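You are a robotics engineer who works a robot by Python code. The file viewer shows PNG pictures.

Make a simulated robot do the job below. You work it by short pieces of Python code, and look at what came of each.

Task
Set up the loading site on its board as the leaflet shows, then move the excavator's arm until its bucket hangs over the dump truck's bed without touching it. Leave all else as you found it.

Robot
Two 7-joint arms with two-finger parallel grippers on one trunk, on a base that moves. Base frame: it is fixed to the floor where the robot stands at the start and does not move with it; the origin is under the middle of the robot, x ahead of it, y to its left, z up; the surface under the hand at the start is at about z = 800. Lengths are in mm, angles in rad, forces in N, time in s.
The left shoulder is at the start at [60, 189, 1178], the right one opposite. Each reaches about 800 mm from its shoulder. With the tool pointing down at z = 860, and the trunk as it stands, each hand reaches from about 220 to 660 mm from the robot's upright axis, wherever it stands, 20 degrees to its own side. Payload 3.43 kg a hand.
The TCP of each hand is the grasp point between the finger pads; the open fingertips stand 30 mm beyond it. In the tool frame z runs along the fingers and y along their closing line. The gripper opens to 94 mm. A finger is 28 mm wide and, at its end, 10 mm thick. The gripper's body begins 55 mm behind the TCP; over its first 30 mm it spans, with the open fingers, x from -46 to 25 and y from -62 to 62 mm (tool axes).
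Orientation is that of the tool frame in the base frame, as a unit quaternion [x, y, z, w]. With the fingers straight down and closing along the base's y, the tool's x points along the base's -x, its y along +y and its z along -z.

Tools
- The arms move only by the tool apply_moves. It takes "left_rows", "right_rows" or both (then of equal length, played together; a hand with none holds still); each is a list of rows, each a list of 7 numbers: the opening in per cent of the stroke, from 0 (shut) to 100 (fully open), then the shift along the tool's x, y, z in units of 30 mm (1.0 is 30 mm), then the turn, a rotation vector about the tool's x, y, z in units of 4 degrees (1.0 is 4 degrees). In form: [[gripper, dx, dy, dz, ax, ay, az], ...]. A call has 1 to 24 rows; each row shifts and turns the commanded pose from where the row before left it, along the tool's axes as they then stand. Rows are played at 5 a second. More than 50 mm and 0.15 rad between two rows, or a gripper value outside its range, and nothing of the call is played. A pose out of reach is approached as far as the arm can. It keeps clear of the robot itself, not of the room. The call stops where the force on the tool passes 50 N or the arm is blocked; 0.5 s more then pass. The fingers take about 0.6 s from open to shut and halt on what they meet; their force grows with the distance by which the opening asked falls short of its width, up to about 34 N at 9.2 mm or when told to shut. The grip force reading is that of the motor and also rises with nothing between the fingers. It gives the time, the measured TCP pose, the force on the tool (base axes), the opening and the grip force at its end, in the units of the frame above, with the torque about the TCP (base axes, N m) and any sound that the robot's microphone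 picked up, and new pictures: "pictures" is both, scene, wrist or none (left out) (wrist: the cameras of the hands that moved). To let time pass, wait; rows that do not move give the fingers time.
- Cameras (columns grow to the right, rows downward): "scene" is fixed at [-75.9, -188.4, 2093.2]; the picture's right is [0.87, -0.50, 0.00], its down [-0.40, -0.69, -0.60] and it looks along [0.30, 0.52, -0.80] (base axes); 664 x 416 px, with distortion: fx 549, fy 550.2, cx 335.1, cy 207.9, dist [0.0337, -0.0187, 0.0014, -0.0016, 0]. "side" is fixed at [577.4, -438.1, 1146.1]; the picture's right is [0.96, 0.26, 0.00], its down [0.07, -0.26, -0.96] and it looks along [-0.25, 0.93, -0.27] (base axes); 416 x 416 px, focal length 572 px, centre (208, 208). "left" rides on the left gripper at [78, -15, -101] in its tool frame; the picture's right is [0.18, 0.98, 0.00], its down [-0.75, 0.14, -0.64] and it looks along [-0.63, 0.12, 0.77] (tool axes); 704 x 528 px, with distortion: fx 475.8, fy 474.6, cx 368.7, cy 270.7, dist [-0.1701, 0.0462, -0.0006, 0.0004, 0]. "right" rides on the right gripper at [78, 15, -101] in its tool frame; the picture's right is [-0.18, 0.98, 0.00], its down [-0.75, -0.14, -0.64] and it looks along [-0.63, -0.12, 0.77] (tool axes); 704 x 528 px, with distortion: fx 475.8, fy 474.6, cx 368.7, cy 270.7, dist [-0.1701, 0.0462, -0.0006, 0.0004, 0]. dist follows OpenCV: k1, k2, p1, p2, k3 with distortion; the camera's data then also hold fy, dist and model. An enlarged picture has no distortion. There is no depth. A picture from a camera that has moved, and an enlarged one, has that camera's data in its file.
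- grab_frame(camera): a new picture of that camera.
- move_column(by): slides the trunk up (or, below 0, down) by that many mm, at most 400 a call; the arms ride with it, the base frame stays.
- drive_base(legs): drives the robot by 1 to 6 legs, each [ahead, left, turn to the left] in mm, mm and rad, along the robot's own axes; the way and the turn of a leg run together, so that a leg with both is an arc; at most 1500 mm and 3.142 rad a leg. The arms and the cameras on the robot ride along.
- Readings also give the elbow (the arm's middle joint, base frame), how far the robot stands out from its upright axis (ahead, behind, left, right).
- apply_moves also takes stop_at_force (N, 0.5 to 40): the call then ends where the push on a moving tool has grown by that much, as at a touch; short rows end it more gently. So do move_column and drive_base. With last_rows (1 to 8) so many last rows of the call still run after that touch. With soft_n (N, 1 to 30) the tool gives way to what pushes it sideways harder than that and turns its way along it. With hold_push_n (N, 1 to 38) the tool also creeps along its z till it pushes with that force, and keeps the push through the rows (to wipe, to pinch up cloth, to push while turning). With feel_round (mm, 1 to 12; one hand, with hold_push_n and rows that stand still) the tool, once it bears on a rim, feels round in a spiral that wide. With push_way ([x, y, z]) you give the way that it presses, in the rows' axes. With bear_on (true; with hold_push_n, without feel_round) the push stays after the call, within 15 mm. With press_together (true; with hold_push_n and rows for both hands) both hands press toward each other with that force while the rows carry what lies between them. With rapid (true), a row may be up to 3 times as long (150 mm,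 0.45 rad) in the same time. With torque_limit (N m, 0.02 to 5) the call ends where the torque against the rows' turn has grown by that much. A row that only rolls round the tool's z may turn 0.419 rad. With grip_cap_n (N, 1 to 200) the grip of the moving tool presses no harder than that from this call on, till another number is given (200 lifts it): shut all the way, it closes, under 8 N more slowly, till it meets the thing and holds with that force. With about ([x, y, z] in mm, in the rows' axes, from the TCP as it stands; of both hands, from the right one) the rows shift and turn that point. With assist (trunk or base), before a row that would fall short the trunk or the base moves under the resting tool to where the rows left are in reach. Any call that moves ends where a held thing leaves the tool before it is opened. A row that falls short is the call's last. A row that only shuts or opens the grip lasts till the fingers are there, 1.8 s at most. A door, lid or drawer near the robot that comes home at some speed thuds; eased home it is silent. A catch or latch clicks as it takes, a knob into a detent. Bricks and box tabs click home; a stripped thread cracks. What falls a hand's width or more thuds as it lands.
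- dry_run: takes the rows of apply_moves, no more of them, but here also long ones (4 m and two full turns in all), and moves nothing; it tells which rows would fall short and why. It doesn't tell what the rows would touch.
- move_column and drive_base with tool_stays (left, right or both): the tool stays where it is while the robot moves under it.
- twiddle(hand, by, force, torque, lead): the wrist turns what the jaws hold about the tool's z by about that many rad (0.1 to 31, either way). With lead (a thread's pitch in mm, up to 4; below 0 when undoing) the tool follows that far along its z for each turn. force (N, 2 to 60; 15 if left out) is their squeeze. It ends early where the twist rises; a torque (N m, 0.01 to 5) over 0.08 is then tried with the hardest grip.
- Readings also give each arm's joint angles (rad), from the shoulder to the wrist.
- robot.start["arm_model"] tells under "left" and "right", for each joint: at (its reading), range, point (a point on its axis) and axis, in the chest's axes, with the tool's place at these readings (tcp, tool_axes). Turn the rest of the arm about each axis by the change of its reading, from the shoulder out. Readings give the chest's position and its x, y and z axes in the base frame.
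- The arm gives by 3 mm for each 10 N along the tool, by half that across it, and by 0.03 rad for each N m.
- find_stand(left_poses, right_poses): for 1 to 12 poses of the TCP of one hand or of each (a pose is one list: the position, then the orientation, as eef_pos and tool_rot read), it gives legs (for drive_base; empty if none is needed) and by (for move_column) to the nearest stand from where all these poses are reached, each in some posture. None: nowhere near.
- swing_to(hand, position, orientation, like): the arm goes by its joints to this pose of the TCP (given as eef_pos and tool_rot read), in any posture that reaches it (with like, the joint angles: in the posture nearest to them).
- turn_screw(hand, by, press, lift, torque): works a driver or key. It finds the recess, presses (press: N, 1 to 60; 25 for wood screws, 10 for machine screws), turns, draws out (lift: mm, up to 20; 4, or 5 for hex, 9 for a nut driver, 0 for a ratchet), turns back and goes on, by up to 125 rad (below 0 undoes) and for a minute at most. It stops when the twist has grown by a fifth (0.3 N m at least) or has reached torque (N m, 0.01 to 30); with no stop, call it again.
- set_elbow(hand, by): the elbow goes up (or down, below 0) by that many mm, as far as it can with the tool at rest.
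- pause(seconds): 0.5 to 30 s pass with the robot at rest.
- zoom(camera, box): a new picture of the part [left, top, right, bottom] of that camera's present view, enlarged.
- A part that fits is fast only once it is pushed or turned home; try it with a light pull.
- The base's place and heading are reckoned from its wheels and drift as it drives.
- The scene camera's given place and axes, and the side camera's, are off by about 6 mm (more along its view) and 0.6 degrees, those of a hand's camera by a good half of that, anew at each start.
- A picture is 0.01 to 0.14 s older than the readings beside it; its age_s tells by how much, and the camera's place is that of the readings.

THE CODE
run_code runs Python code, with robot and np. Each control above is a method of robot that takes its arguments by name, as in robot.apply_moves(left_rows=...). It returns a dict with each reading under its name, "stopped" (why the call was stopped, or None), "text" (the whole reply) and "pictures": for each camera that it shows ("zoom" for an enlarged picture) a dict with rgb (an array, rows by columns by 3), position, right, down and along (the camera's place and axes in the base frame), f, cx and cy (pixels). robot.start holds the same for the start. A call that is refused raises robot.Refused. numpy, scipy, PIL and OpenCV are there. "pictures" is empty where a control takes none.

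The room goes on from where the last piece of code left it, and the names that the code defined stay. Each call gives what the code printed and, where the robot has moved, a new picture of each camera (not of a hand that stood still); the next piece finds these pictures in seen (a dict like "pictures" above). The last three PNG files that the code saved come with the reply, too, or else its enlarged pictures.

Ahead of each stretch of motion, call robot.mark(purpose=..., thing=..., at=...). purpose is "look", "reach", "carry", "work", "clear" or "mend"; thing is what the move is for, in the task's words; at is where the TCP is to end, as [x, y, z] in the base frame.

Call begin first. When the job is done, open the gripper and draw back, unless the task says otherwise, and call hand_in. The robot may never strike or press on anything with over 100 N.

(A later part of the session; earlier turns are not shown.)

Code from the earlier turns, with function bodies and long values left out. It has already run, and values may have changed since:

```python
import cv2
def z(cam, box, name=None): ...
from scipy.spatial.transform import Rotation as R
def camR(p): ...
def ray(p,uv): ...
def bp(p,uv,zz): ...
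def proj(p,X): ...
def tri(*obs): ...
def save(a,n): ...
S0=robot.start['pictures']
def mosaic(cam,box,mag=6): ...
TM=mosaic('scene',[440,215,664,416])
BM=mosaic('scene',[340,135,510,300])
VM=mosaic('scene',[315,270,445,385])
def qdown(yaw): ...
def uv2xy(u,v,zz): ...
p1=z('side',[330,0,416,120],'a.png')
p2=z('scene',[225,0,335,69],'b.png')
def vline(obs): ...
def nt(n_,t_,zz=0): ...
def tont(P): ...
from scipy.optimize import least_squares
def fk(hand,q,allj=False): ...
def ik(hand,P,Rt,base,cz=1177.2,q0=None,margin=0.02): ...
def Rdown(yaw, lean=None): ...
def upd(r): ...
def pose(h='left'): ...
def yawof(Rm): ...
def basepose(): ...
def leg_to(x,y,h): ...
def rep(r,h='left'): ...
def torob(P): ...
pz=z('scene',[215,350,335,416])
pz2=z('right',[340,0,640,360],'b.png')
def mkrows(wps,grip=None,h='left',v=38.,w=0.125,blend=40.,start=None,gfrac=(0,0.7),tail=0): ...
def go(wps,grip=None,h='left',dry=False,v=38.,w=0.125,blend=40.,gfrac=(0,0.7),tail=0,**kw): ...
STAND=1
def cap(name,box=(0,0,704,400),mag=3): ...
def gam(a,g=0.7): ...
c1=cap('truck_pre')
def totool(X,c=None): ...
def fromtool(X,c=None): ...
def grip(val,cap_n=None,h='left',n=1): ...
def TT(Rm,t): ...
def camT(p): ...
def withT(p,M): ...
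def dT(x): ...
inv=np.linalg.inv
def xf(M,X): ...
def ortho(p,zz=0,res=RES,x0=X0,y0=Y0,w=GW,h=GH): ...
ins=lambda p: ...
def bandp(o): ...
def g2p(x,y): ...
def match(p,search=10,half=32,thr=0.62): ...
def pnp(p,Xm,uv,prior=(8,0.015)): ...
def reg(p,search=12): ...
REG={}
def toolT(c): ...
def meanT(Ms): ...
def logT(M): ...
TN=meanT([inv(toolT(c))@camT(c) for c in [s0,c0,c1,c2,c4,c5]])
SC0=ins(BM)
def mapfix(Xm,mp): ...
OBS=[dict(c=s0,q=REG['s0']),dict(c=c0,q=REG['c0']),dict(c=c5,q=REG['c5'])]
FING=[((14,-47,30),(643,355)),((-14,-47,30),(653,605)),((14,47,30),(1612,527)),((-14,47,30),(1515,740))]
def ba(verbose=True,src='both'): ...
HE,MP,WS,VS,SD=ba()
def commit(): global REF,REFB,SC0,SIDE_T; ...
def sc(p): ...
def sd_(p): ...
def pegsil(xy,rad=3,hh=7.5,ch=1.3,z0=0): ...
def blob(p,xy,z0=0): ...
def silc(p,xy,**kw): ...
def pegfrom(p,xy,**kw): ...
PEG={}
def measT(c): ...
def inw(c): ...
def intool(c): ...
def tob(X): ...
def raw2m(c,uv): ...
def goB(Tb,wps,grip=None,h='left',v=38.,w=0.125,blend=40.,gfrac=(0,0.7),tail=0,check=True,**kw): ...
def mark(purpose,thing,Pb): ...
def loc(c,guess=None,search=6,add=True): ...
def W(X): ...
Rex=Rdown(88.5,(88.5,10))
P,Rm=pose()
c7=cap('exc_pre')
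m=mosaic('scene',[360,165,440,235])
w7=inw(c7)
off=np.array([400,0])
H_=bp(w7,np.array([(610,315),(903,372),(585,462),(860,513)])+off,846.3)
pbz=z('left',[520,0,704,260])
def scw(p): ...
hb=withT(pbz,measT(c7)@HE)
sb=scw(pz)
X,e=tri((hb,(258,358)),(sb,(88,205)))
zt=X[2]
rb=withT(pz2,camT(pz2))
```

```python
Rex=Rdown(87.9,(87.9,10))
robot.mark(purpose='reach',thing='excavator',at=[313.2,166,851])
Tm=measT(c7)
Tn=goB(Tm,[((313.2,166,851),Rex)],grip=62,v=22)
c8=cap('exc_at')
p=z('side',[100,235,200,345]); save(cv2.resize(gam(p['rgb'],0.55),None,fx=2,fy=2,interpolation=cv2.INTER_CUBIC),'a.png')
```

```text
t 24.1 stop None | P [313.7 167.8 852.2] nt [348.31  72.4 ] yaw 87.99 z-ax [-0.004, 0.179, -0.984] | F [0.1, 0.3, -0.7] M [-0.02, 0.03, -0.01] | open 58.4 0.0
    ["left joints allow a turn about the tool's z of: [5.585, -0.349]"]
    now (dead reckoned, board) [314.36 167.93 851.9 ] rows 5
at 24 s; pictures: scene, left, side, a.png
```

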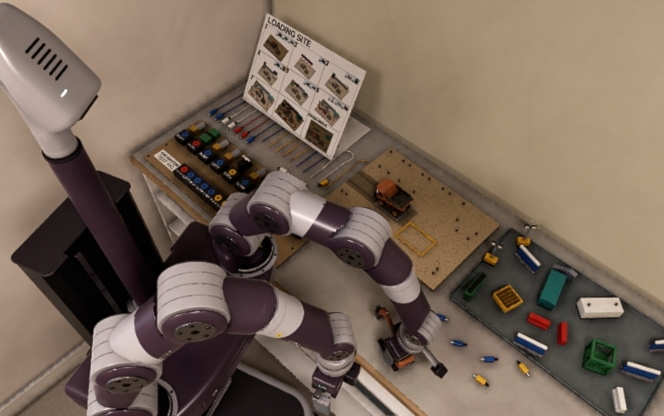

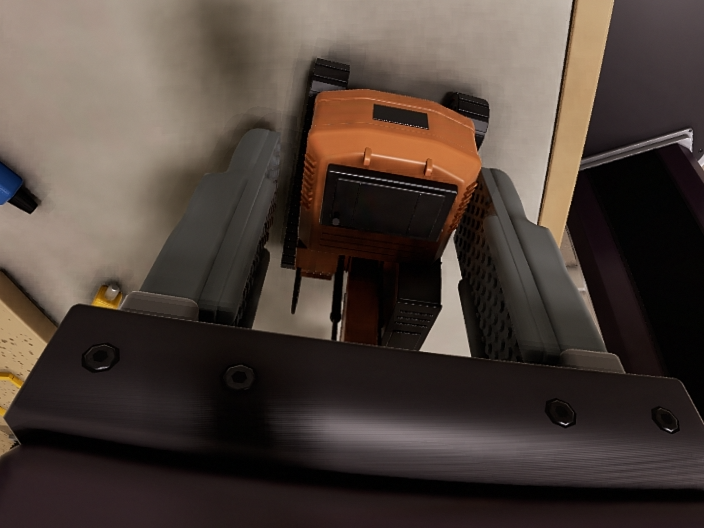

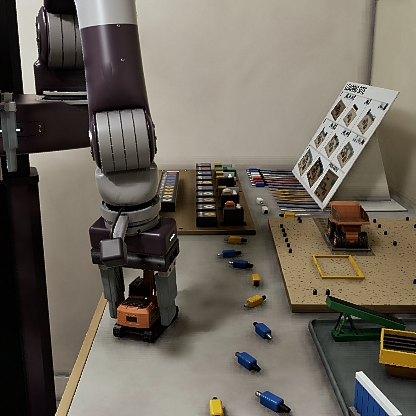

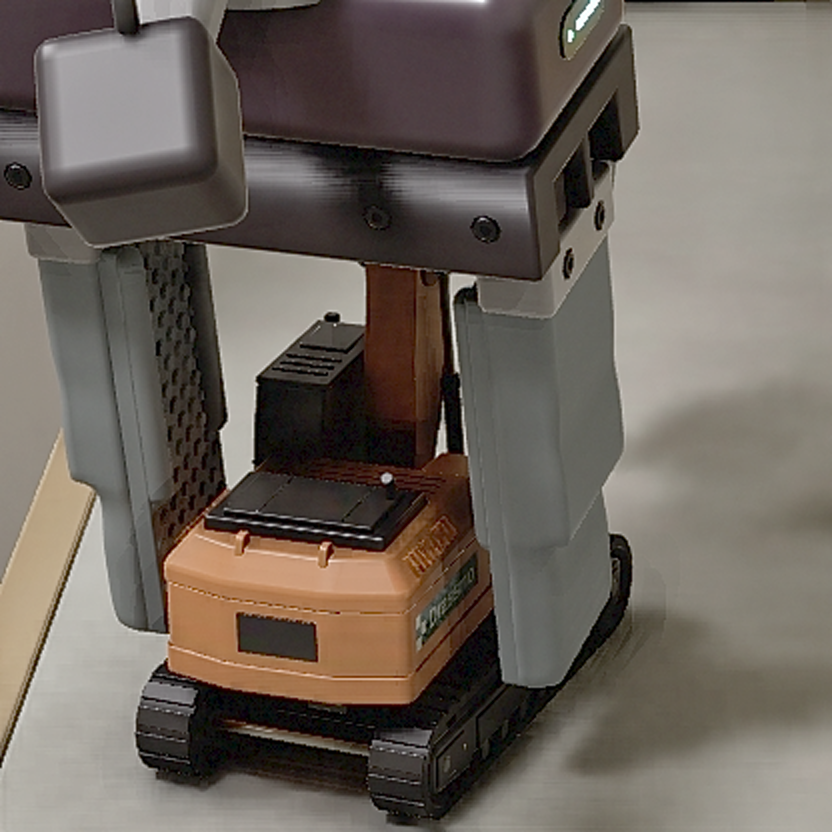

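```python
r=grip(0,25)
c9=cap('exc_grip')
Tb=inv(WS[1])@measT(c9); print(Tb[:3,3],yawof(Tb[:3,:3]))
Rpl=Rdown(183.1,(183.1,10))
mark('carry','excavator',(94.3,-60.5,55.3))
Tb=goB(Tb,[(Tb[:3,3]+[0,0,48],Tb[:3,:3]),((96,-75,88),Rpl),((94.3,-60.5,75),Rpl)],v=32,blend=25)
c10=cap('exc_over'); Tb=loc(c10)
save(gam(np.vstack([c9['rgb'][100:900,600:1700],c10['rgb'][100:900,600:1700]]),0.6),'a.png')
p=z('side',[290,205,390,305]); save(cv2.resize(gam(p['rgb'],0.6),None,fx=2,fy=2,interpolation=cv2.INTER_CUBIC),'b.png')
```

```text
t 25.3 stop None | P [313.4 168.  852.3] nt [348.08  72.68] yaw 87.97 z-ax [0.006, 0.172, -0.985] | F [-0.4, -0.5, 0.2] M [0.02, -0.02, 0.04] | open 44.5 19.7
    ["left joints allow a turn about the tool's z of: [5.585, -0.349]"]
[ 269.68 -346.59   39.21] 164.954116886838
t 28.6 stop None | P [551.8 402.9 887.6] nt [643.1  230.71] yaw 106.06 z-ax [-0.05, 0.165, -0.985] | F [0.9, -0.2, 0.4] M [-0.02, 0.0, 0.01] | open 44.5 21.0
    ["left joints allow a turn about the tool's z of: [5.236, -0.698]"]
    now (dead reckoned, board) [ 94.54 -61.44  74.89] rows 14
loc exc_over 147 0.35 tool [ 96.5  -61.56  73.32] yaw -177.06 z-ax [-0.173, -0.013, -0.985] | guess off [ 2.01  1.29 -1.18]
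at 29 s; pictures: scene, left, side, a.png, b.png
```

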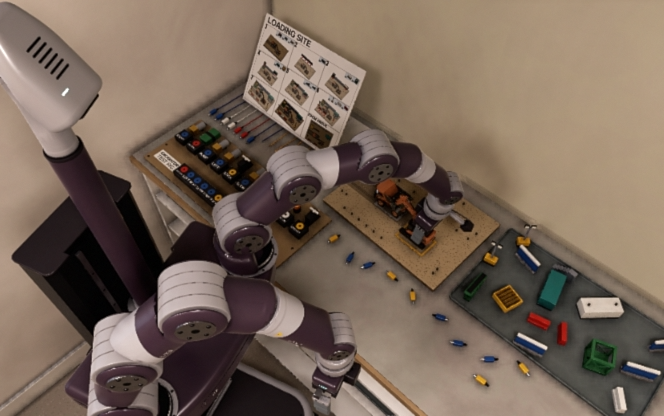

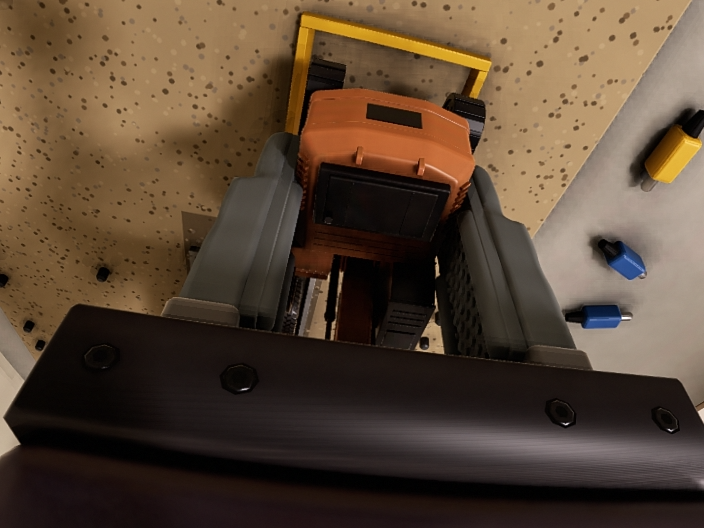

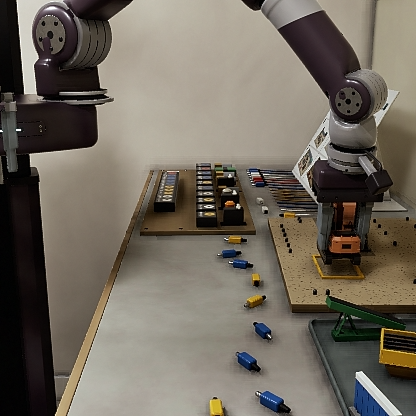

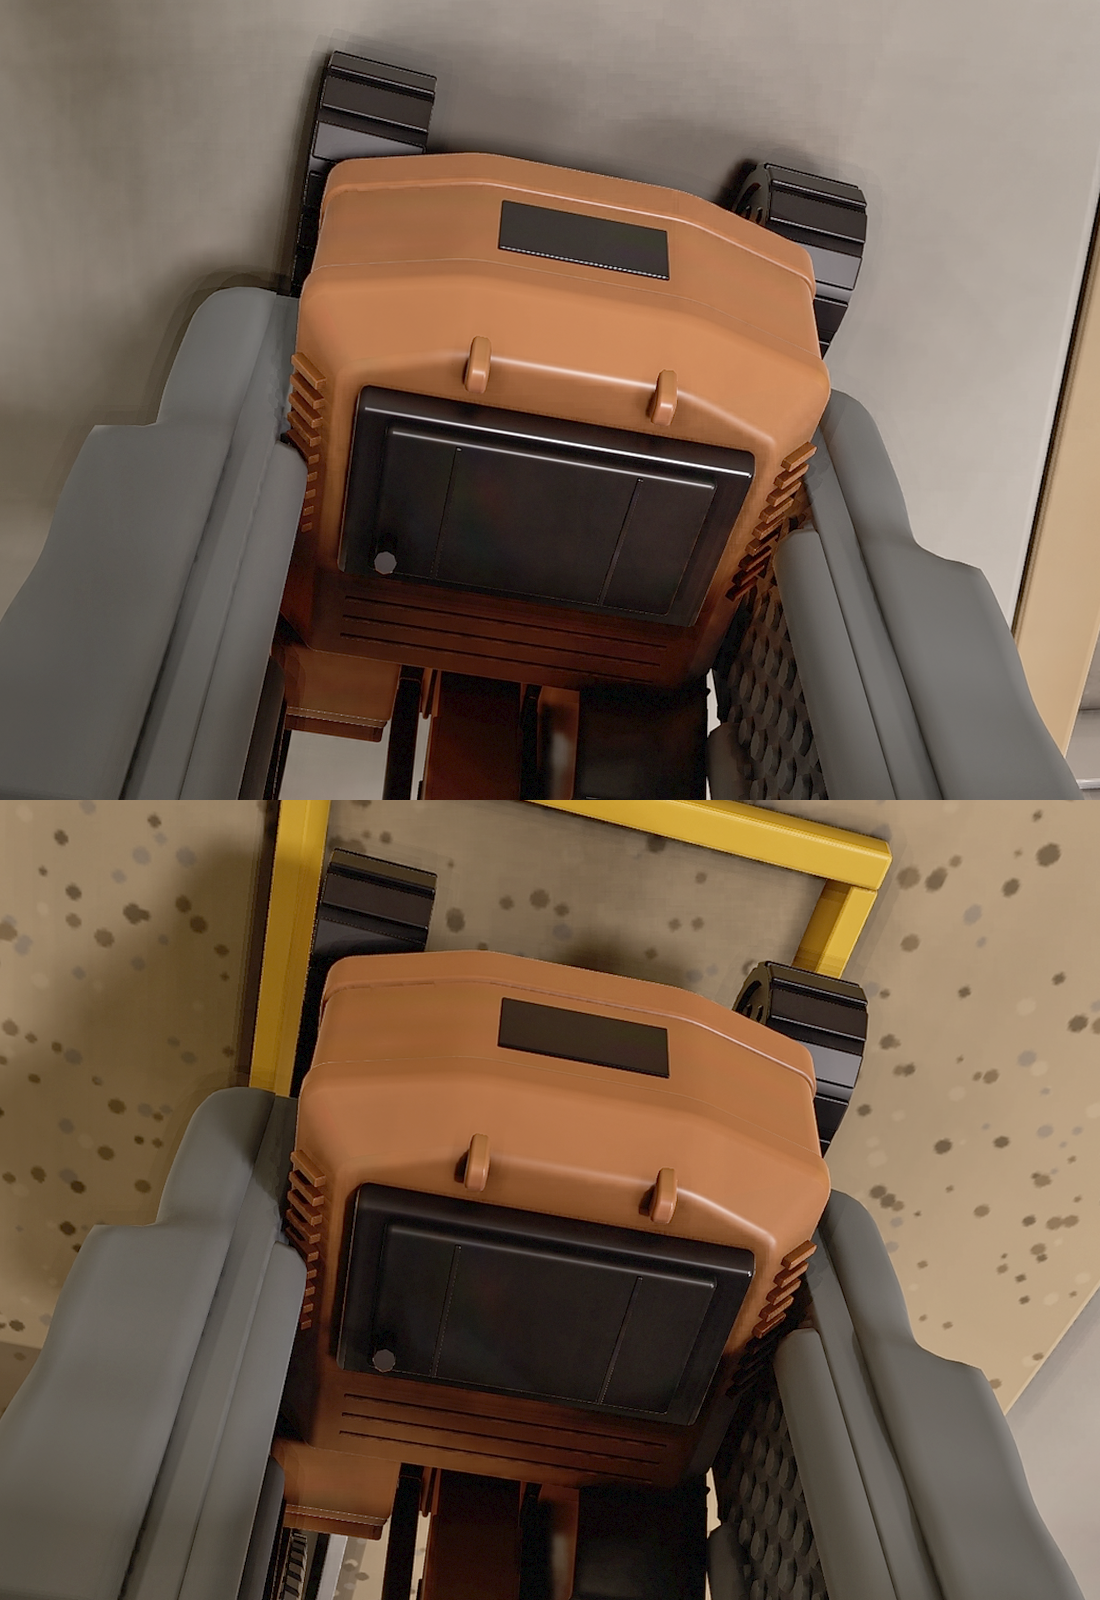

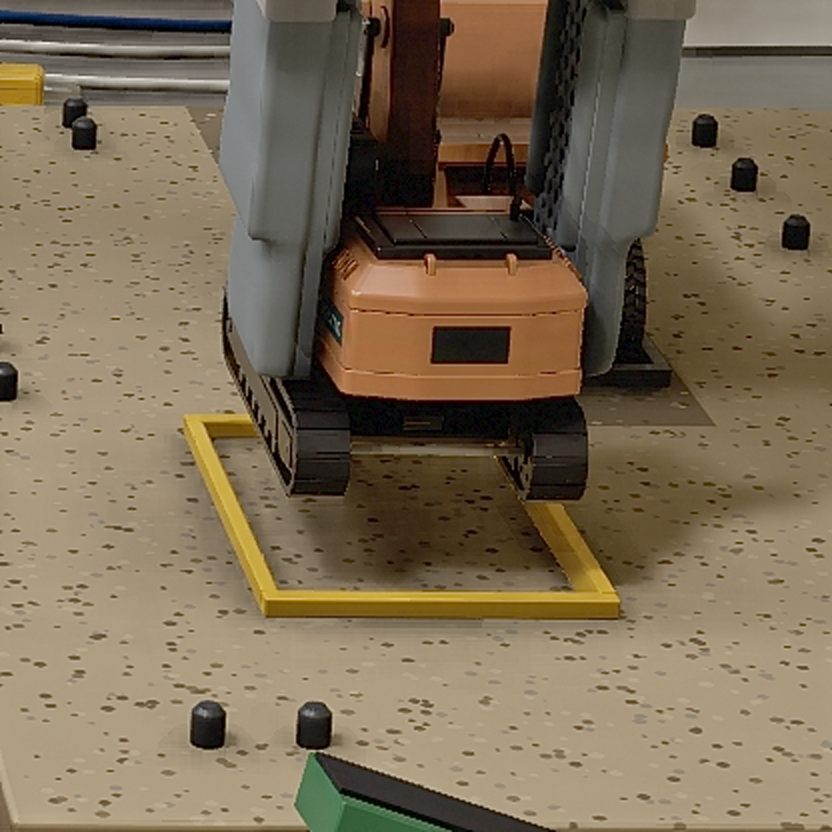

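```python
q=c10['q']; X=bp(q,[(933,150),(1036,174),(1368,262),(1465,287)],21.8); print(X, np.degrees(np.arctan2(*(X[0]-X[3])[1::-1])))
print('kerb',bp(q,[(1490,143),(1478,190),(878,100),(1425,180)],4))
mid=(X[0]+X[3])/2; yaw_err=np.degrees(np.arctan2(*(X[0]-X[3])[1::-1]))-90
ctr=mid[:2]-41.5*np.array([np.cos(np.radians(yaw_err)),np.sin(np.radians(yaw_err))]); print('tracks centre',ctr,yaw_err)
```

```text
[[118.17 -35.99  21.8 ]
 [118.33 -45.97  21.8 ]
 [117.8  -80.03  21.8 ]
 [117.71 -90.47  21.8 ]] 89.51117384660863
kerb [[124.79 -92.53   4.  ]
 [119.77 -93.46   4.  ]
 [113.22 -28.8    4.  ]
 [119.38 -87.49   4.  ]]
tracks centre [ 76.44 -62.88] -0.48882615339137203
at 29 s; pictures: none, as the robot has not moved
```

```python
P=Tb[:3,3]+[-1.4,1.6,0]; Rpl=Rdown(183.3,(183.3,10))
mark('carry','excavator',(P[0],P[1],55))
Tb=goB(Tb,[((P[0],P[1],66),Rpl),((P[0],P[1],54.3),None)],v=6,blend=3,stop_at_force=5)
c11=cap('exc_down'); Tb=loc(c11)
p=z('side',[290,215,390,315]); save(cv2.resize(gam(p['rgb'],0.6),None,fx=1.6,fy=1.6,interpolation=cv2.INTER_CUBIC),'b.png')
HE,MP,WS,VS,SD=ba()
```

```text
t 30.3 stop None | P [554.  402.9 868.8] nt [645.22 230.09] yaw 106.59 z-ax [-0.05, 0.174, -0.984] | F [-1.7, 0.1, -1.4] M [-0.02, -0.01, -0.01] | open 44.5 21.0
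    ["left joints allow a turn about the tool's z of: [5.236, -0.698]"]
    now (dead reckoned, board) [ 96.97 -59.44  54.51] rows 6
loc exc_down 124 0.44 tool [ 96.09 -59.51  54.86] yaw -176.51 z-ax [-0.179, -0.01, -0.984] | guess off [ 1.38  0.47 -0.82]
cost 76.34590023467453 HE t [ 73.57 -13.96 -98.56] rot deg [ 0.01 -0.41 -0.08] sig [0.39 0.47 0.77] [0.06 0.11 0.12] map [ 0.96 -0.13 -5.07] z 814.5849651945579 tilt [-0.54  0.83]
   s0 0 [ 0.56 -0.11  0.94] [ 1.09 -2.3   0.3 ] | [-0.56  0.11 -0.05] [-0.04  0.68 -0.3 ]
   start1 1 [-0.14  0.44 -0.06] [-0.3   0.16 -2.88] | [ 0.21 -0.73  0.31] [1.23 0.71 0.36]
   truck_over 1 [-0.74  0.41 -1.13] [ 1.02  1.01 -2.16] | [-0.42 -0.31 -0.81] [-0.08 -1.2  -0.41]
   truck_down 1 [ 0.57 -0.12  0.94] [-1.9  -0.16  0.16] | [-0.27  0.31 -1.13] [1.95 0.57 0.88]
   exc_over 1 [0.37 0.1  0.75] [-0.79 -0.91  0.66] | [ 0.86 -1.17 -0.03] [ 0.11 -0.02  0.96]
   exc_down 1 [-0.57  0.16  0.49] [-0.98  1.63  0.46] | [ 0.36  0.35 -0.39] [0.77 0.2  3.18]
  W 0 [585.85 523.14 814.58] [ -0.05  -0.02 -75.81]
  W 1 [590.28 508.95 814.58] [ -0.05  -0.02 -77.14]
at 30 s; pictures: scene, left, side, b.png
```

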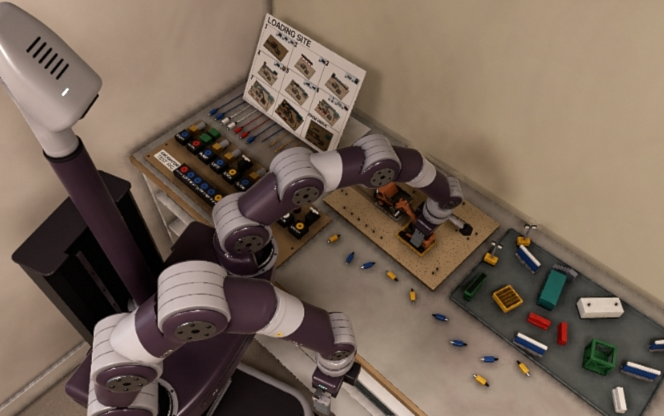

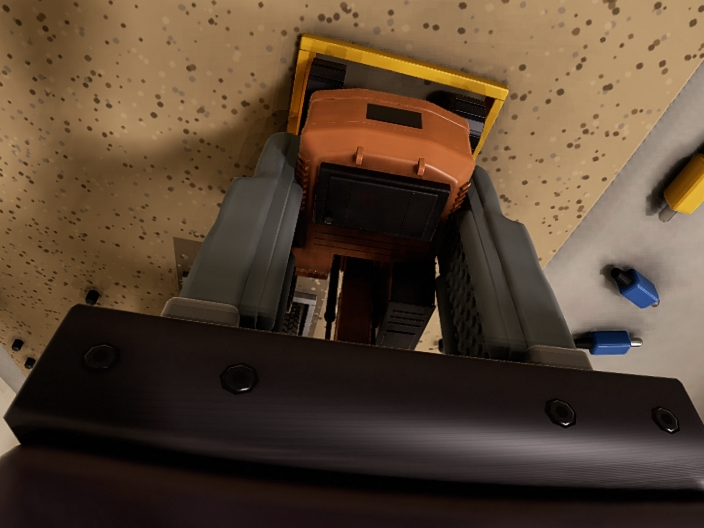

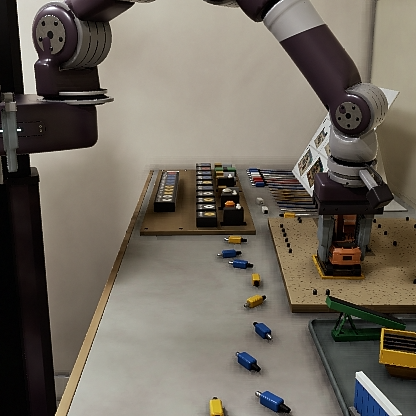

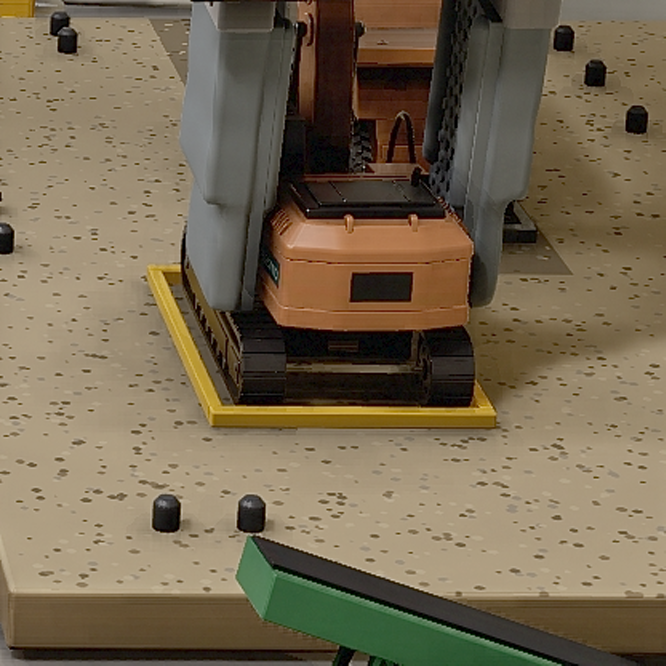

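```python
import inspect
MP=np.array([MP[0]*0.5,0,-0.0022]); 
VS=[camT(o['q']) for o in OBS]; SD=np.zeros(6); commit()
for o in OBS: 
    m=o['q']['m']; q,e=pnp(o['q'],*m); q['m']=m; o['q']=q
m=REG['side']['m']; q,e=pnp(REG['side'],*m); q['m']=m; REG['side']=q; SIDE_T=camT(q)
for k in PEG: PEG[k]=PEG[k]*(1-0.0022)
def he_fit(verbose=True):
    global HE
    st=sorted({o['c']['stand'] for o in OBS})
    W0={s:meanT([measT(o['c'])@HE@inv(camT(o['q'])) for o in OBS if o['c']['stand']==s]) for s in st}
    def unpack(x):
        Ws={}
        for i,s in enumerate(st):
            a=x[9+3*i:12+3*i]; yaw=R.from_matrix(W0[s][:3,:3]).as_euler('xyz')[2]+a[2]
            Ws[s]=TT((R.from_euler('z',yaw)*R.from_rotvec([x[7],x[8],0])).as_matrix(),[W0[s][0,3]+a[0],W0[s][1,3]+a[1],813+x[6]])
        return TN@dT(x[:6]),Ws
    def f(x,full=False):
        H,Ws=unpack(x); r=[x[:3]/3,x[3:6]/0.005,x[7:9]/0.002]; pe=[]
        for o in OBS:
            e=logT(inv(measT(o['c']))@Ws[o['c']['stand']]@camT(o['q'])@inv(H)); pe.append(e); r.append(np.r_[e[:3]/0.6,e[3:]/0.0018])
        r.append(((proj(withT(c1,H),[a for a,_ in FING])-[b for _,b in FING])/8).ravel())
        return pe if full else np.concatenate(r)
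    s=least_squares(f,np.zeros(9+3*len(st)),x_scale=np.r_[1,1,1,[.003]*3,1,.003,.003,[1,1,.003]*len(st)],loss='soft_l1',f_scale=2)
    HE,Ws=unpack(s.x); WS.update(Ws); sig=np.sqrt(np.diag(np.linalg.pinv(s.jac.T@s.jac)))
    if verbose:
        pe=np.array(f(s.x,True)); print('HE',HE[:3,3],np.degrees(s.x[3:6]),'sig',sig[:3],'z',813+s.x[6],'tilt',s.x[7:9]*1000,'rms',np.sqrt((pe**2).mean(0))*[1,1,1,1e3,1e3,1e3])
he_fit()
TM2=mosaic('scene',[440,215,664,416]); 
ot=ortho(sc(TM2),zz=-14,res=0.5,x0=200,y0=-220,w=1160,h=860); 
for x in range(200,781,50): cv2.line(ot,(int((x-200)*2),0),(int((x-200)*2),8),(255,255,0),1); cv2.putText(ot,str(x),(int((x-200)*2),20),0,0.4,(255,255,0))
for y in range(-200,201,50): cv2.putText(ot,str(y),(0,int(859-(y+220)*2)),0,0.4,(255,255,0))
save(gam(ot),'a.png')
pw=z('scene',[285,380,340,416]); save(gam(pw['rgb'],0.45),'b.png')
E=np.vstack([bp(sc(VM),np.array([(180,620),(630,1020)])/1.5,-17),tob(bp(withT(pbz,measT(c7)@HE),[(312,5),(247,385)],797)),bp(sc(S0['scene']),[(130,155)],-17)]); print('edge',E)
print('shelf',bp(sc(pz),[(245,2),(540,275)],100-813),bp(sc(pz),[(245,2),(540,275)],80-813))
print('base',tob([basepose()[0],basepose()[1],813]),np.degrees(basepose()[2])-R.from_matrix(WS[1][:3,:3]).as_euler('xyz',degrees=True)[2])
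print('back edge',bp(sc(BM),[(335,3),(1020,435)],-17),bp(sc(TM),[(475,0),(1335,570)],-17))
print('wall corner',vline([(sd_(p1),(278,0)),(sd_(p1),(258,295)),(sc(p2),(278,0)),(sc(p2),(286,95))]))
```

```text
HE [ 73.74 -14.18 -98.74] [-0.02 -0.41 -0.08] sig [0.37 0.49 0.79] z 814.3406332338548 tilt [-0.81 -0.23] rms [0.5  0.27 0.49 0.52 0.98 1.04]
edge [[ 124.57 -423.79  -17.  ]
 [ 287.99 -416.9   -17.  ]
 [ 313.39 -414.9   -17.75]
 [ 221.62 -420.11  -17.73]
 [-772.74 -455.5   -17.  ]]
shelf [[-287.8  -426.16 -713.  ]
 [  -7.39 -408.66 -713.  ]] [[-296.02 -422.23 -733.  ]
 [ -12.79 -404.56 -733.  ]]
base [ -60.   -698.11   -1.89] 20.74652968560443
back edge [[-243.29  212.71  -17.  ]
 [ 190.18  233.59  -17.  ]] [[224.88 229.83 -17.  ]
 [659.23 238.48 -17.  ]]
wall corner [-819.76  195.35]
at 30 s; pictures: a.png, b.png
```

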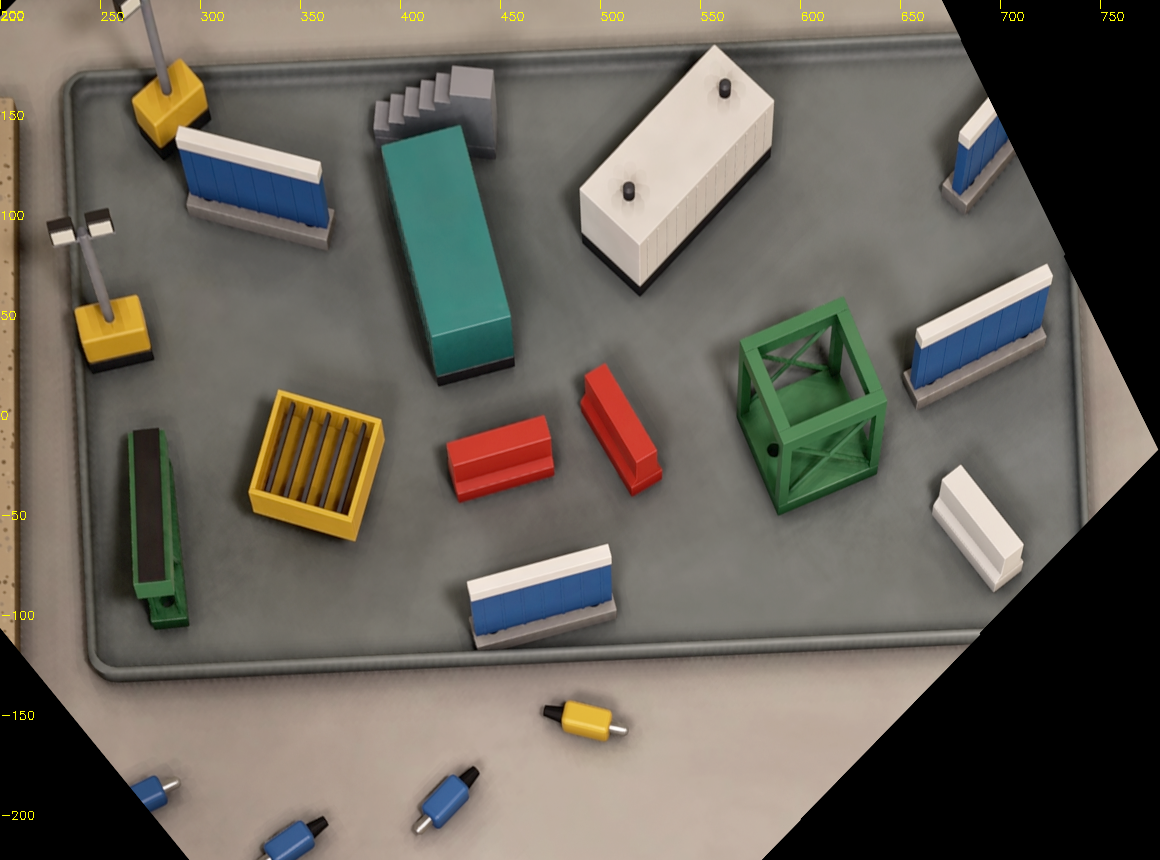

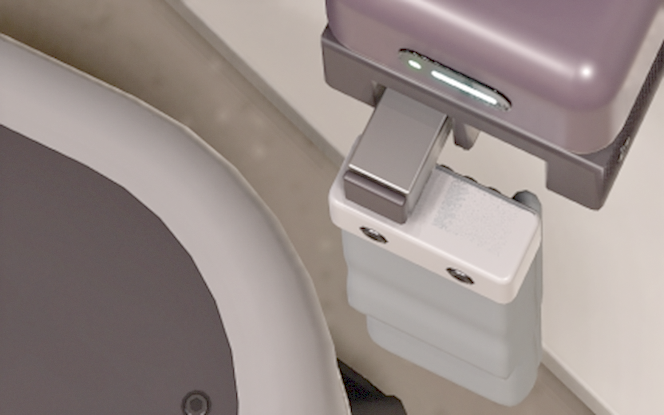

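```python
for zz in [0,60,120]: print(zz,torob(bp(scw(pw),[(338,358),(400,398),(410,415)],zz))[:,:2].round().tolist())
SL=0.0375; HB=np.arctan(SL)
def standB(x,gap=20): return (x,-405-200-gap+SL*x,HB)
def ikB(P,Rm,base,cz=1177.5,q7=None):
    sh=np.array(base[:2])+R.from_euler('z',base[2]).apply([59,188,0])[:2]
    d=np.arctan2(P[1]-sh[1],P[0]-sh[0]); q0=np.array([d-base[2],1.0,0.4,1.1,0,0.6,0]); q0[6]=(np.radians(yawof(Rm))-d+np.pi)%(2*np.pi)-np.pi
    return ik('left',np.array(P)+[0,0,814.3],Rm,base,cz=cz,q0=q0,margin=0.005)
for a in [0,3,4,5,6]:
    for zz in [55,80]:
        q,e,er=ikB((-168,132.2,zz),Rdown(180,(90,a)),standB(-168-52)); print(a,zz,q,round(e,1),round(er,3))
```

```text
0 [[166.0, 218.0], [190.0, 215.0], [195.0, 212.0]]
60 [[176.0, 202.0], [199.0, 200.0], [204.0, 196.0]]
120 [[186.0, 187.0], [208.0, 184.0], [213.0, 181.0]]
0 55 [ 1.53  1.52 -0.21  0.86 -0.    0.95  1.57] 6.4 0.024
0 80 [ 1.53  1.44 -0.21  0.93 -0.    0.95  1.57] 7.2 0.028
3 55 [ 1.53  1.4   0.06  0.68 -0.    0.95  1.57] 0.0 0.0
3 80 [ 1.53  1.37 -0.04  0.8  -0.    0.95  1.57] 0.0 0.0
4 55 [ 1.53  1.36  0.11  0.68 -0.    0.92  1.57] 0.0 0.0
4 80 [ 1.53  1.28  0.13  0.72 -0.    0.94  1.57] 0.0 0.0
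5 55 [ 1.53  1.33  0.14  0.71 -0.    0.88  1.57] 0.0 0.0
5 80 [ 1.53  1.26  0.15  0.75 -0.    0.9   1.57] 0.0 0.0
6 55 [ 1.53  1.3   0.16  0.74 -0.    0.84  1.57] 0.0 0.0
6 80 [ 1.53  1.23  0.17  0.77 -0.    0.86  1.57] 0.0 0.0
at 30 s; pictures: none, as the robot has not moved
```

```python
def baseB():
    b=basepose(); X=tob([b[0],b[1],814]); return np.array([X[0],X[1],b[2]-R.from_matrix(WS[STAND][:3,:3]).as_euler('xyz')[2]])
def gapnow():
    b=baseB(); return -405+SL*b[0]-200-b[1], np.degrees(b[2]-HB)
def drive(shx,gap=20,**kw):
    global STAND
    x,y,h=standB(shx-52,gap); X=xf(WS[STAND],[x,y,0]); leg=leg_to(X[0],X[1],h+R.from_matrix(WS[STAND][:3,:3]).as_euler('xyz')[2])
    r=upd(robot.drive_base(legs=[leg],**kw)); WS[STAND+1]=WS[STAND].copy(); STAND+=1
    print('leg',np.array(leg),'stop',r['stopped'],'t',r['t'],'base',baseB(),'gap,head',np.array(gapnow()),'out',r['stands out'],'chest z',r['chest position'][2])
    extra=[l for l in r['text'].split('\n') if not l.startswith(('t:','left','right_','trunk travel','robot x','stands out','chest'))]
    if extra: print(extra)
    return r
def nowB(): P,Rm=pose(); return inv(WS[STAND])@TT(Rm,P)
mark('clear','excavator',(108,-60,120))
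r=grip(62)
Tb=goB(Tb,[(Tb[:3,3]+[8,0,45],Tb[:3,:3]),((125,-60,125),Rdown(195))],v=35,blend=20)
mark('reach','fence panel',(472,-103,45))
r=drive(66,gap=22); print(nowB()[:3,3],yawof(nowB()[:3,:3]))
m=mosaic('scene',[360,165,450,270]); save(cv2.resize(gam(m['rgb'],0.6),None,fx=1.6,fy=1.6,interpolation=cv2.INTER_CUBIC),'b.png')
```

```text
t 30.8 stop None | P [553.5 403.5 868.5] nt [644.91 230.81] yaw 106.66 z-ax [-0.049, 0.168, -0.985] | F [0.0, -0.4, -0.2] M [0.02, 0.0, 0.01] | open 58.3 0.0
    ["left joints allow a turn about the tool's z of: [5.236, -0.698]"]
t 32.6 stop None | P [559.  376.5 940.2] nt [642.56 203.35] yaw 117.99 z-ax [0.002, -0.004, -1.0] | F [-1.2, 0.3, 0.5] M [0.01, 0.0, -0.03] | open 58.3 0.0
    ["left joints allow a turn about the tool's z of: [5.236, -0.698]"]
    now (dead reckoned, board) [123.96 -60.23 126.44] rows 6
leg [87.13 55.77 -0.32] stop stopped in leg 1: the robot was blocked (the scanner: something stands in the base's way); the commanded pose is now the measured one t 37.8 base [   9.24 -632.59    0.05] gap,head [27.94  0.72] out [502.0, 247.0, 588.0, 279.0] chest z 1175.4
['stops so far: 1', "stopped in leg 1: the robot was blocked (the scanner: something stands in the base's way); the commanded pose is now the measured one"]
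[378.46 -80.17 125.81] 177.26497059963253
at 38 s; pictures: scene, right, left, side, b.png
```

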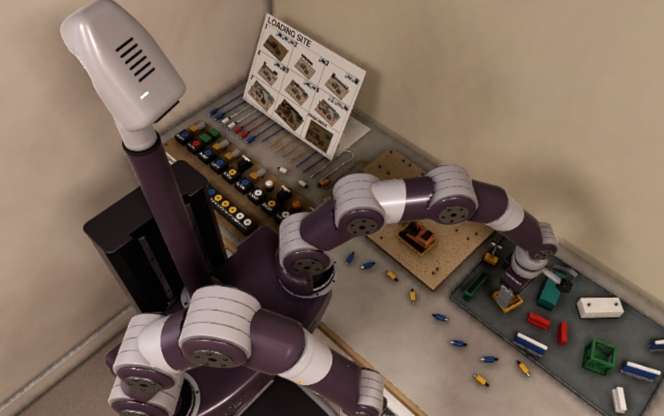

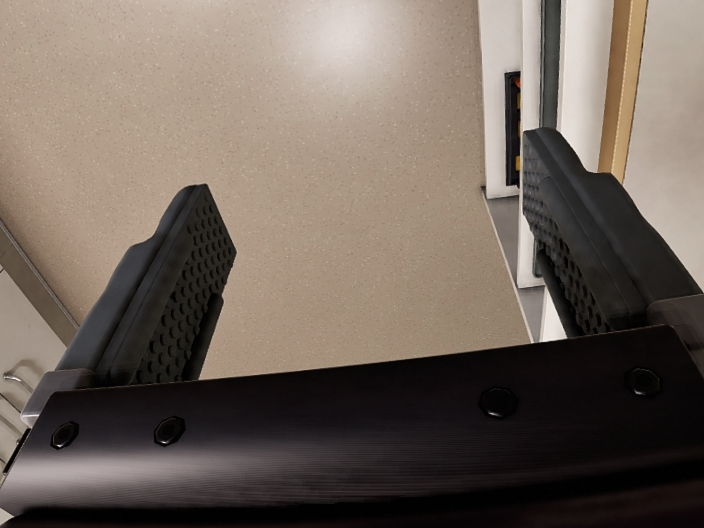

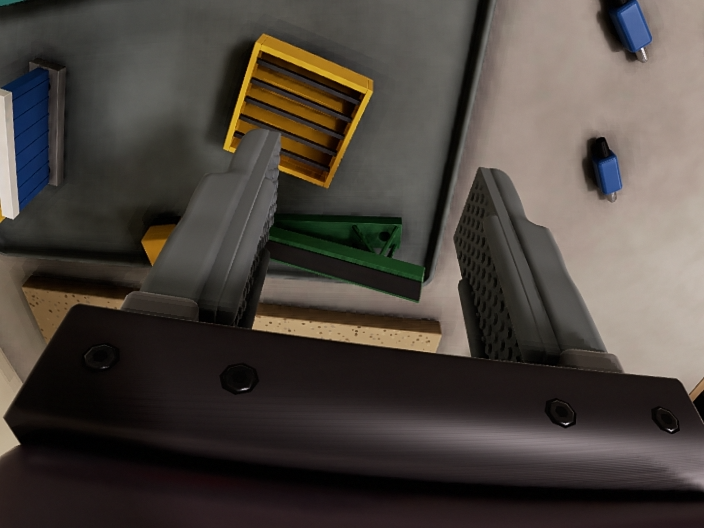

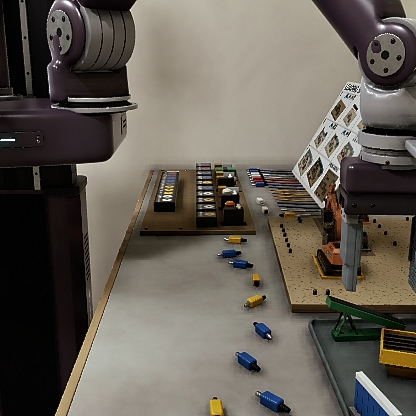

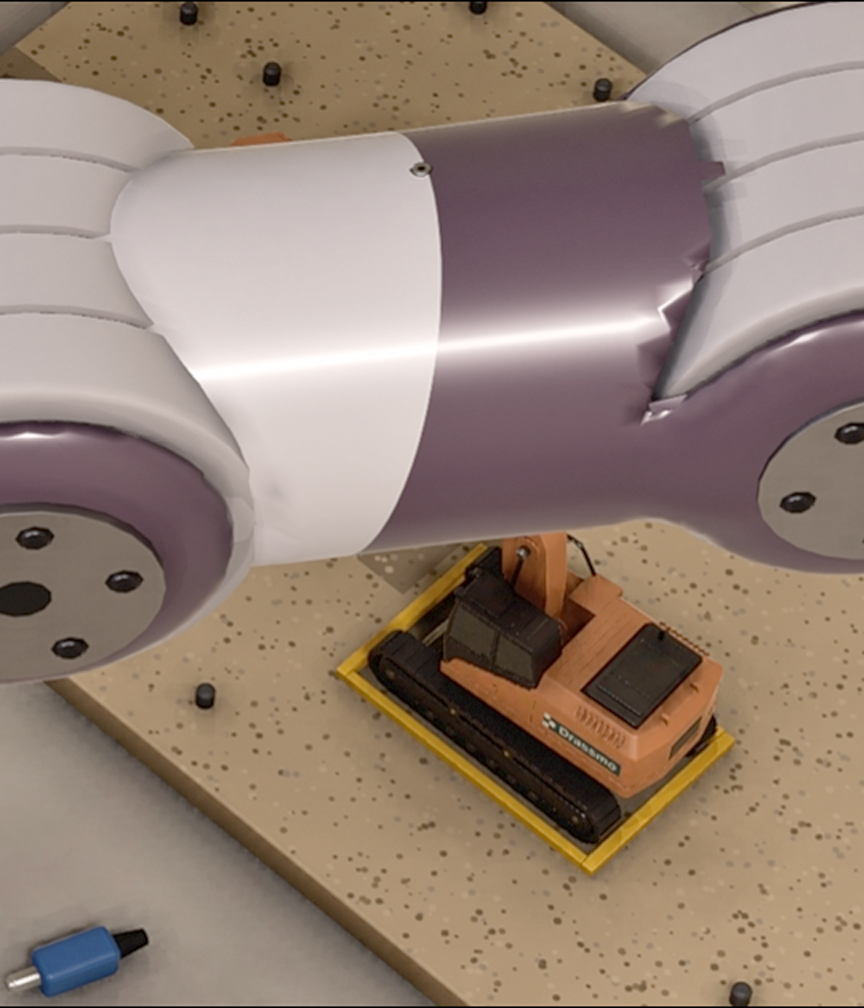

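```python
c12=cap('stand2',box=(0,0,704,400),mag=3)
def inB(c): return withT(c,(c['Tb'] if 'Tb' in c else inv(WS[c['stand']])@measT(c))@HE)
Tb=loc(c12,search=12,add=False)
save(gam(c12['rgb'][:1000,0:1400]),'a.png')
FBs=mosaic('scene',[505,322,560,365]); save(cv2.resize(gam(FBs['rgb']),None,fx=3,fy=3,interpolation=cv2.INTER_CUBIC),'b.png')
FBd=z('side',[340,350,416,416]); save(cv2.resize(gam(FBd['rgb']),None,fx=2,fy=2,interpolation=cv2.INTER_CUBIC),'c.png')
```

```text
no match
at 38 s; pictures: a.png, b.png, c.png
```

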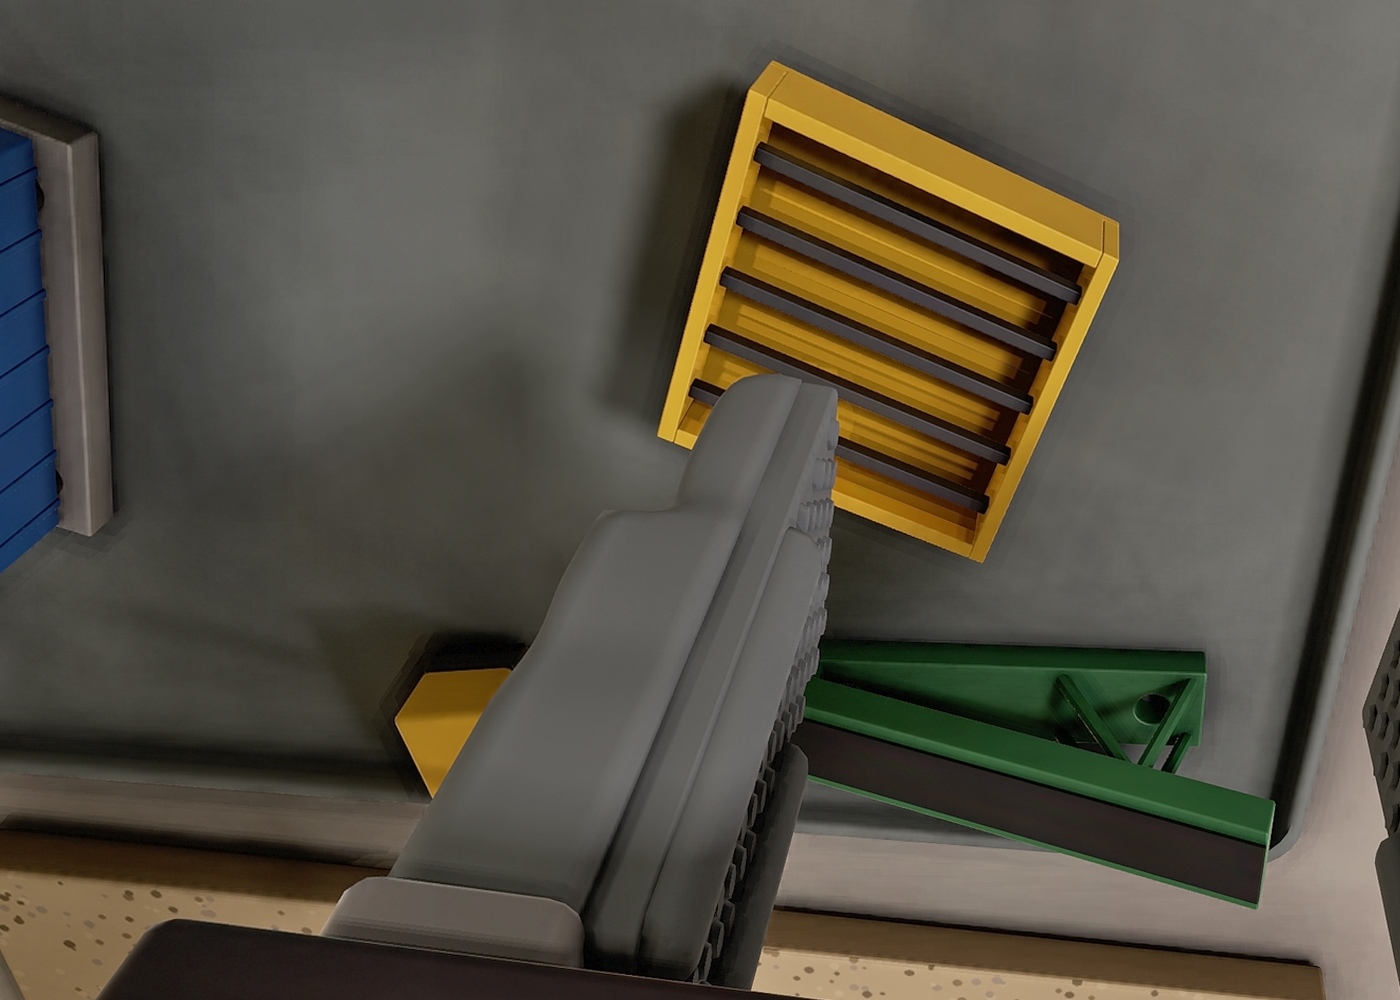

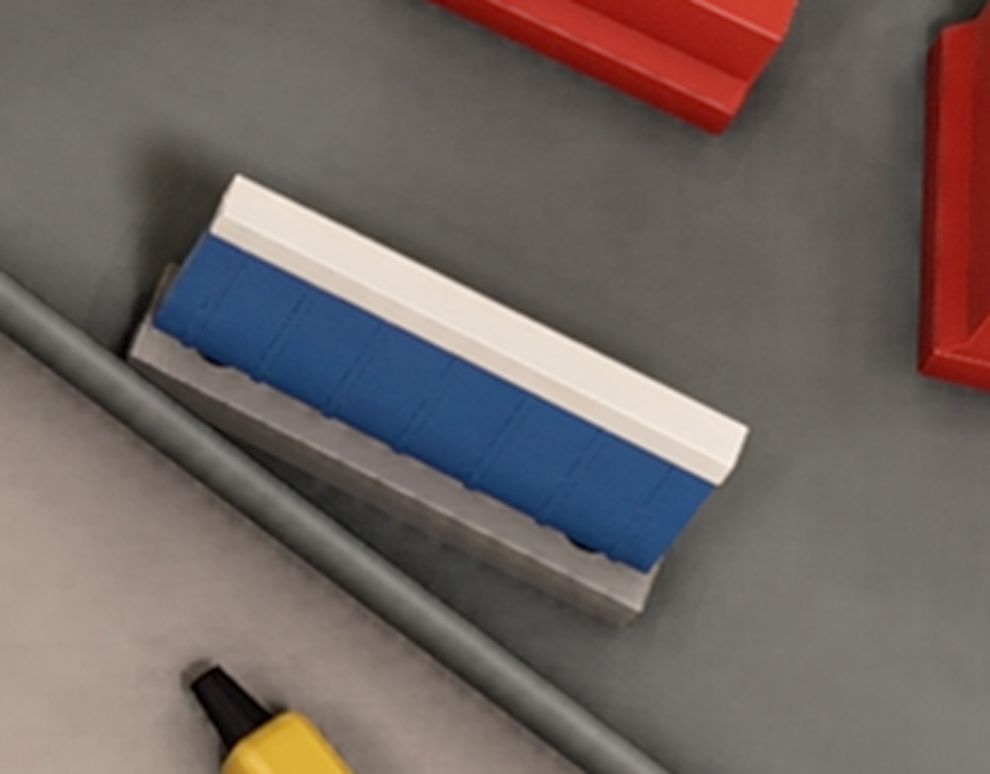

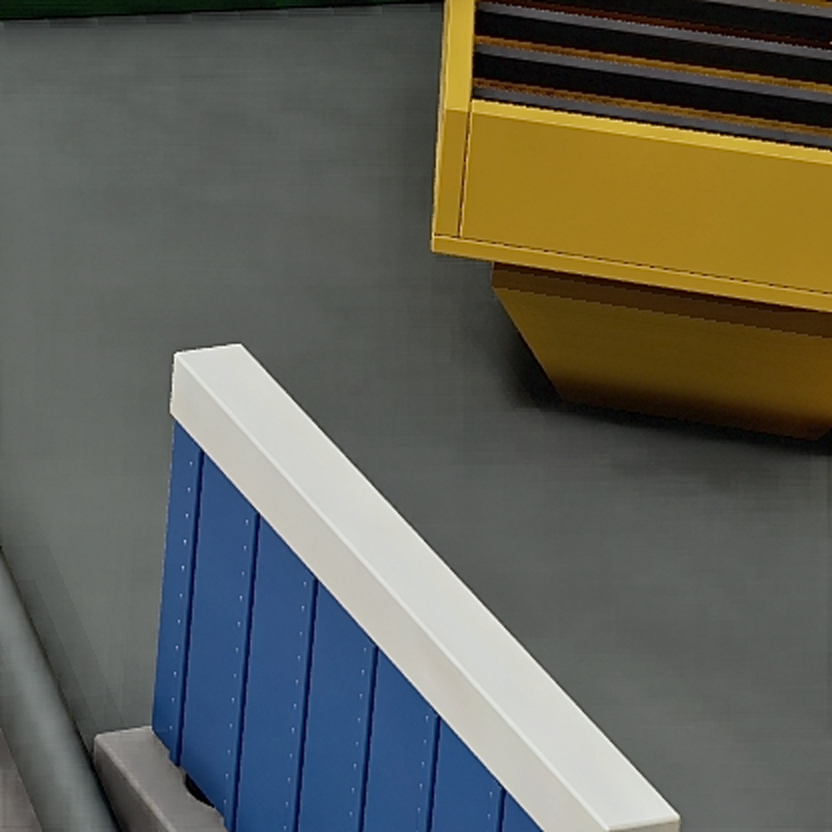

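```python
a=sc(FBs); b=sd_(FBd)
for k,(u,v) in {'cap L back':((238,175),(240,345)),'cap L front':((222,213),(175,353)),'cap R back':((748,430),(680,820)),'cap R front':((733,466),(607,828)),'base L front top':((133,350),(96,737)),'cap L front bot':((210,233),(171,412))}.items():
    print(k,*tri((a,np.array(u)/3),(b,np.array(v)/2)))
h12=inB(c12); tm=sc(TM)
for k,(u,v) in {'hop BR':((748,92),(493,512)),'hop FR':((1118,262),(397,570)),'hop FL':((982,562),(319,468)),'hop BL':((657,435),(415,417)),'FA base':((68,143),(553,346)),'FA base2':((90,537),(448,232)),'conv top R':((1266,848),(184,468)),'conv top L':((1258,908),(150,450))}.items():
    print(k,*tri((h12,u),(tm,v)))
print('hop FR',tri((b,np.array((447,108))/2),(tm,(397,570))), 'hand at that z',bp(h12,(1118,262),21))
print('board edge',bp(h12,[(0,858),(380,900),(800,950),(1315,995)],0))
```

```text
cap L back [ 437.22 -108.45   33.95] [0.0, 0.0]
cap L front [ 438.87 -114.58   34.05] [0.1, 0.1]
cap R back [505.16 -90.38  33.92] [0.1, 0.1]
cap R front [506.56 -96.35  34.15] [0.1, 0.1]
base L front top [ 439.13 -118.83   -4.43] [0.3, 0.3]
cap L front bot [ 438.95 -114.67   28.17] [0.2, 0.2]
hop BR [397.52 -27.47  27.08] [3.0, 3.0]
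hop FR [383.75 -77.63  26.32] [1.8, 1.8]
hop FL [332.77 -61.85  24.5 ] [2.6, 2.6]
hop BL [346.29 -10.41  21.38] [2.7, 2.7]
FA base [358.95 103.36 -36.87] [2.0, 2.0]
FA base2 [292.87 107.94 -16.92] [0.6, 0.6]
conv top R [ 296.25 -114.26   44.22] [2.5, 2.5]
conv top L [ 280.43 -116.34   41.94] [2.3, 2.3]
hop FR (array([382.01, -75.8 ,  26.26]), [0.8, 0.8]) hand at that z [383.74 -78.4   21.  ]
board edge [[ 221.02  138.49    0.  ]
 [ 219.7    60.54    0.  ]
 [ 217.03  -29.92    0.  ]
 [ 218.93 -146.92   -0.  ]]
at 38 s; pictures: none, as the robot has not moved
```

```python
def fixstand(A,B):
    # A: points as the hand camera finds them (board frame, by odometry); B: where they are
    A=np.array(A)[:,:2];B=np.array(B)[:,:2]; a=A-A.mean(0); b=B-B.mean(0)
    th=np.arctan2((a[:,0]*b[:,1]-a[:,1]*b[:,0]).sum(),(a*b).sum()); M=TT(R.from_euler('z',th).as_matrix(),[0,0,0]); M[:2,3]=B.mean(0)-M[:2,:2]@A.mean(0)
    print('fix yaw',round(np.degrees(th),2),'shift',B.mean(0)-A.mean(0),'res',np.abs(A@M[:2,:2].T+M[:2,3]-B).max().round(2)); WS[STAND]=WS[STAND]@inv(M)
A=np.vstack([bp(h12,[(748,92),(1118,262),(982,562),(657,435)],25.5),bp(h12,[(90,537)],-4.4)]); B=np.vstack([bp(tm,[(493,512),(397,570),(319,468),(415,417)],25.5),bp(tm,[(448,232)],-4.4)])
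print(A,B); fixstand(A,B); print('gap',gapnow(),baseB())
Tb=loc(c12,search=5,add=False)
Tb=inv(WS[STAND])@measT(c12)
FBc=np.array([471.95,-102.45]); FByaw=np.degrees(np.arctan2(18.15,67.8)); print(FByaw)
mark('reach','fence panel',(472,-102.4,50))
Tb=goB(Tb,[((470,-102.4,112),Rdown(180+FByaw)),((472,-102.4,84),None)],grip=35,v=32,blend=25)
c13=cap('FB_pre'); save(gam(c13['rgb'][:1000,600:1600]),'a.png')
```

```text
[[400.07 -28.31  25.5 ]
 [385.25 -78.19  25.5 ]
 [335.91 -63.31  25.5 ]
 [350.74 -13.59  25.5 ]
 [301.34  98.06  -4.4 ]] [[394.52 -24.9   25.5 ]
 [381.98 -76.29  25.5 ]
 [330.86 -60.37  25.5 ]
 [345.04 -10.55  25.5 ]
 [295.12  99.71  -4.4 ]]
fix yaw 0.67 shift [-5.16  2.59] res 1.18
gap (np.float64(29.417641934170774), np.float64(1.3912323478861224)) [  11.28 -633.99    0.06]
no match
14.986630604960581
t 39.5 stop None | P [590.5  20.2 898.7] nt [ 572.18 -147.34] yaw 117.17 z-ax [-0.001, 0.003, -1.0] | F [1.2, -0.4, 1.2] M [-0.01, 0.01, -0.02] | open 32.7 0.1
    ["left joints allow a turn about the tool's z of: [5.585, -0.175]", 'stops so far: 1']
    now (dead reckoned, board) [ 472.27 -104.62   83.86] rows 6
at 39 s; pictures: scene, left, side, a.png
```

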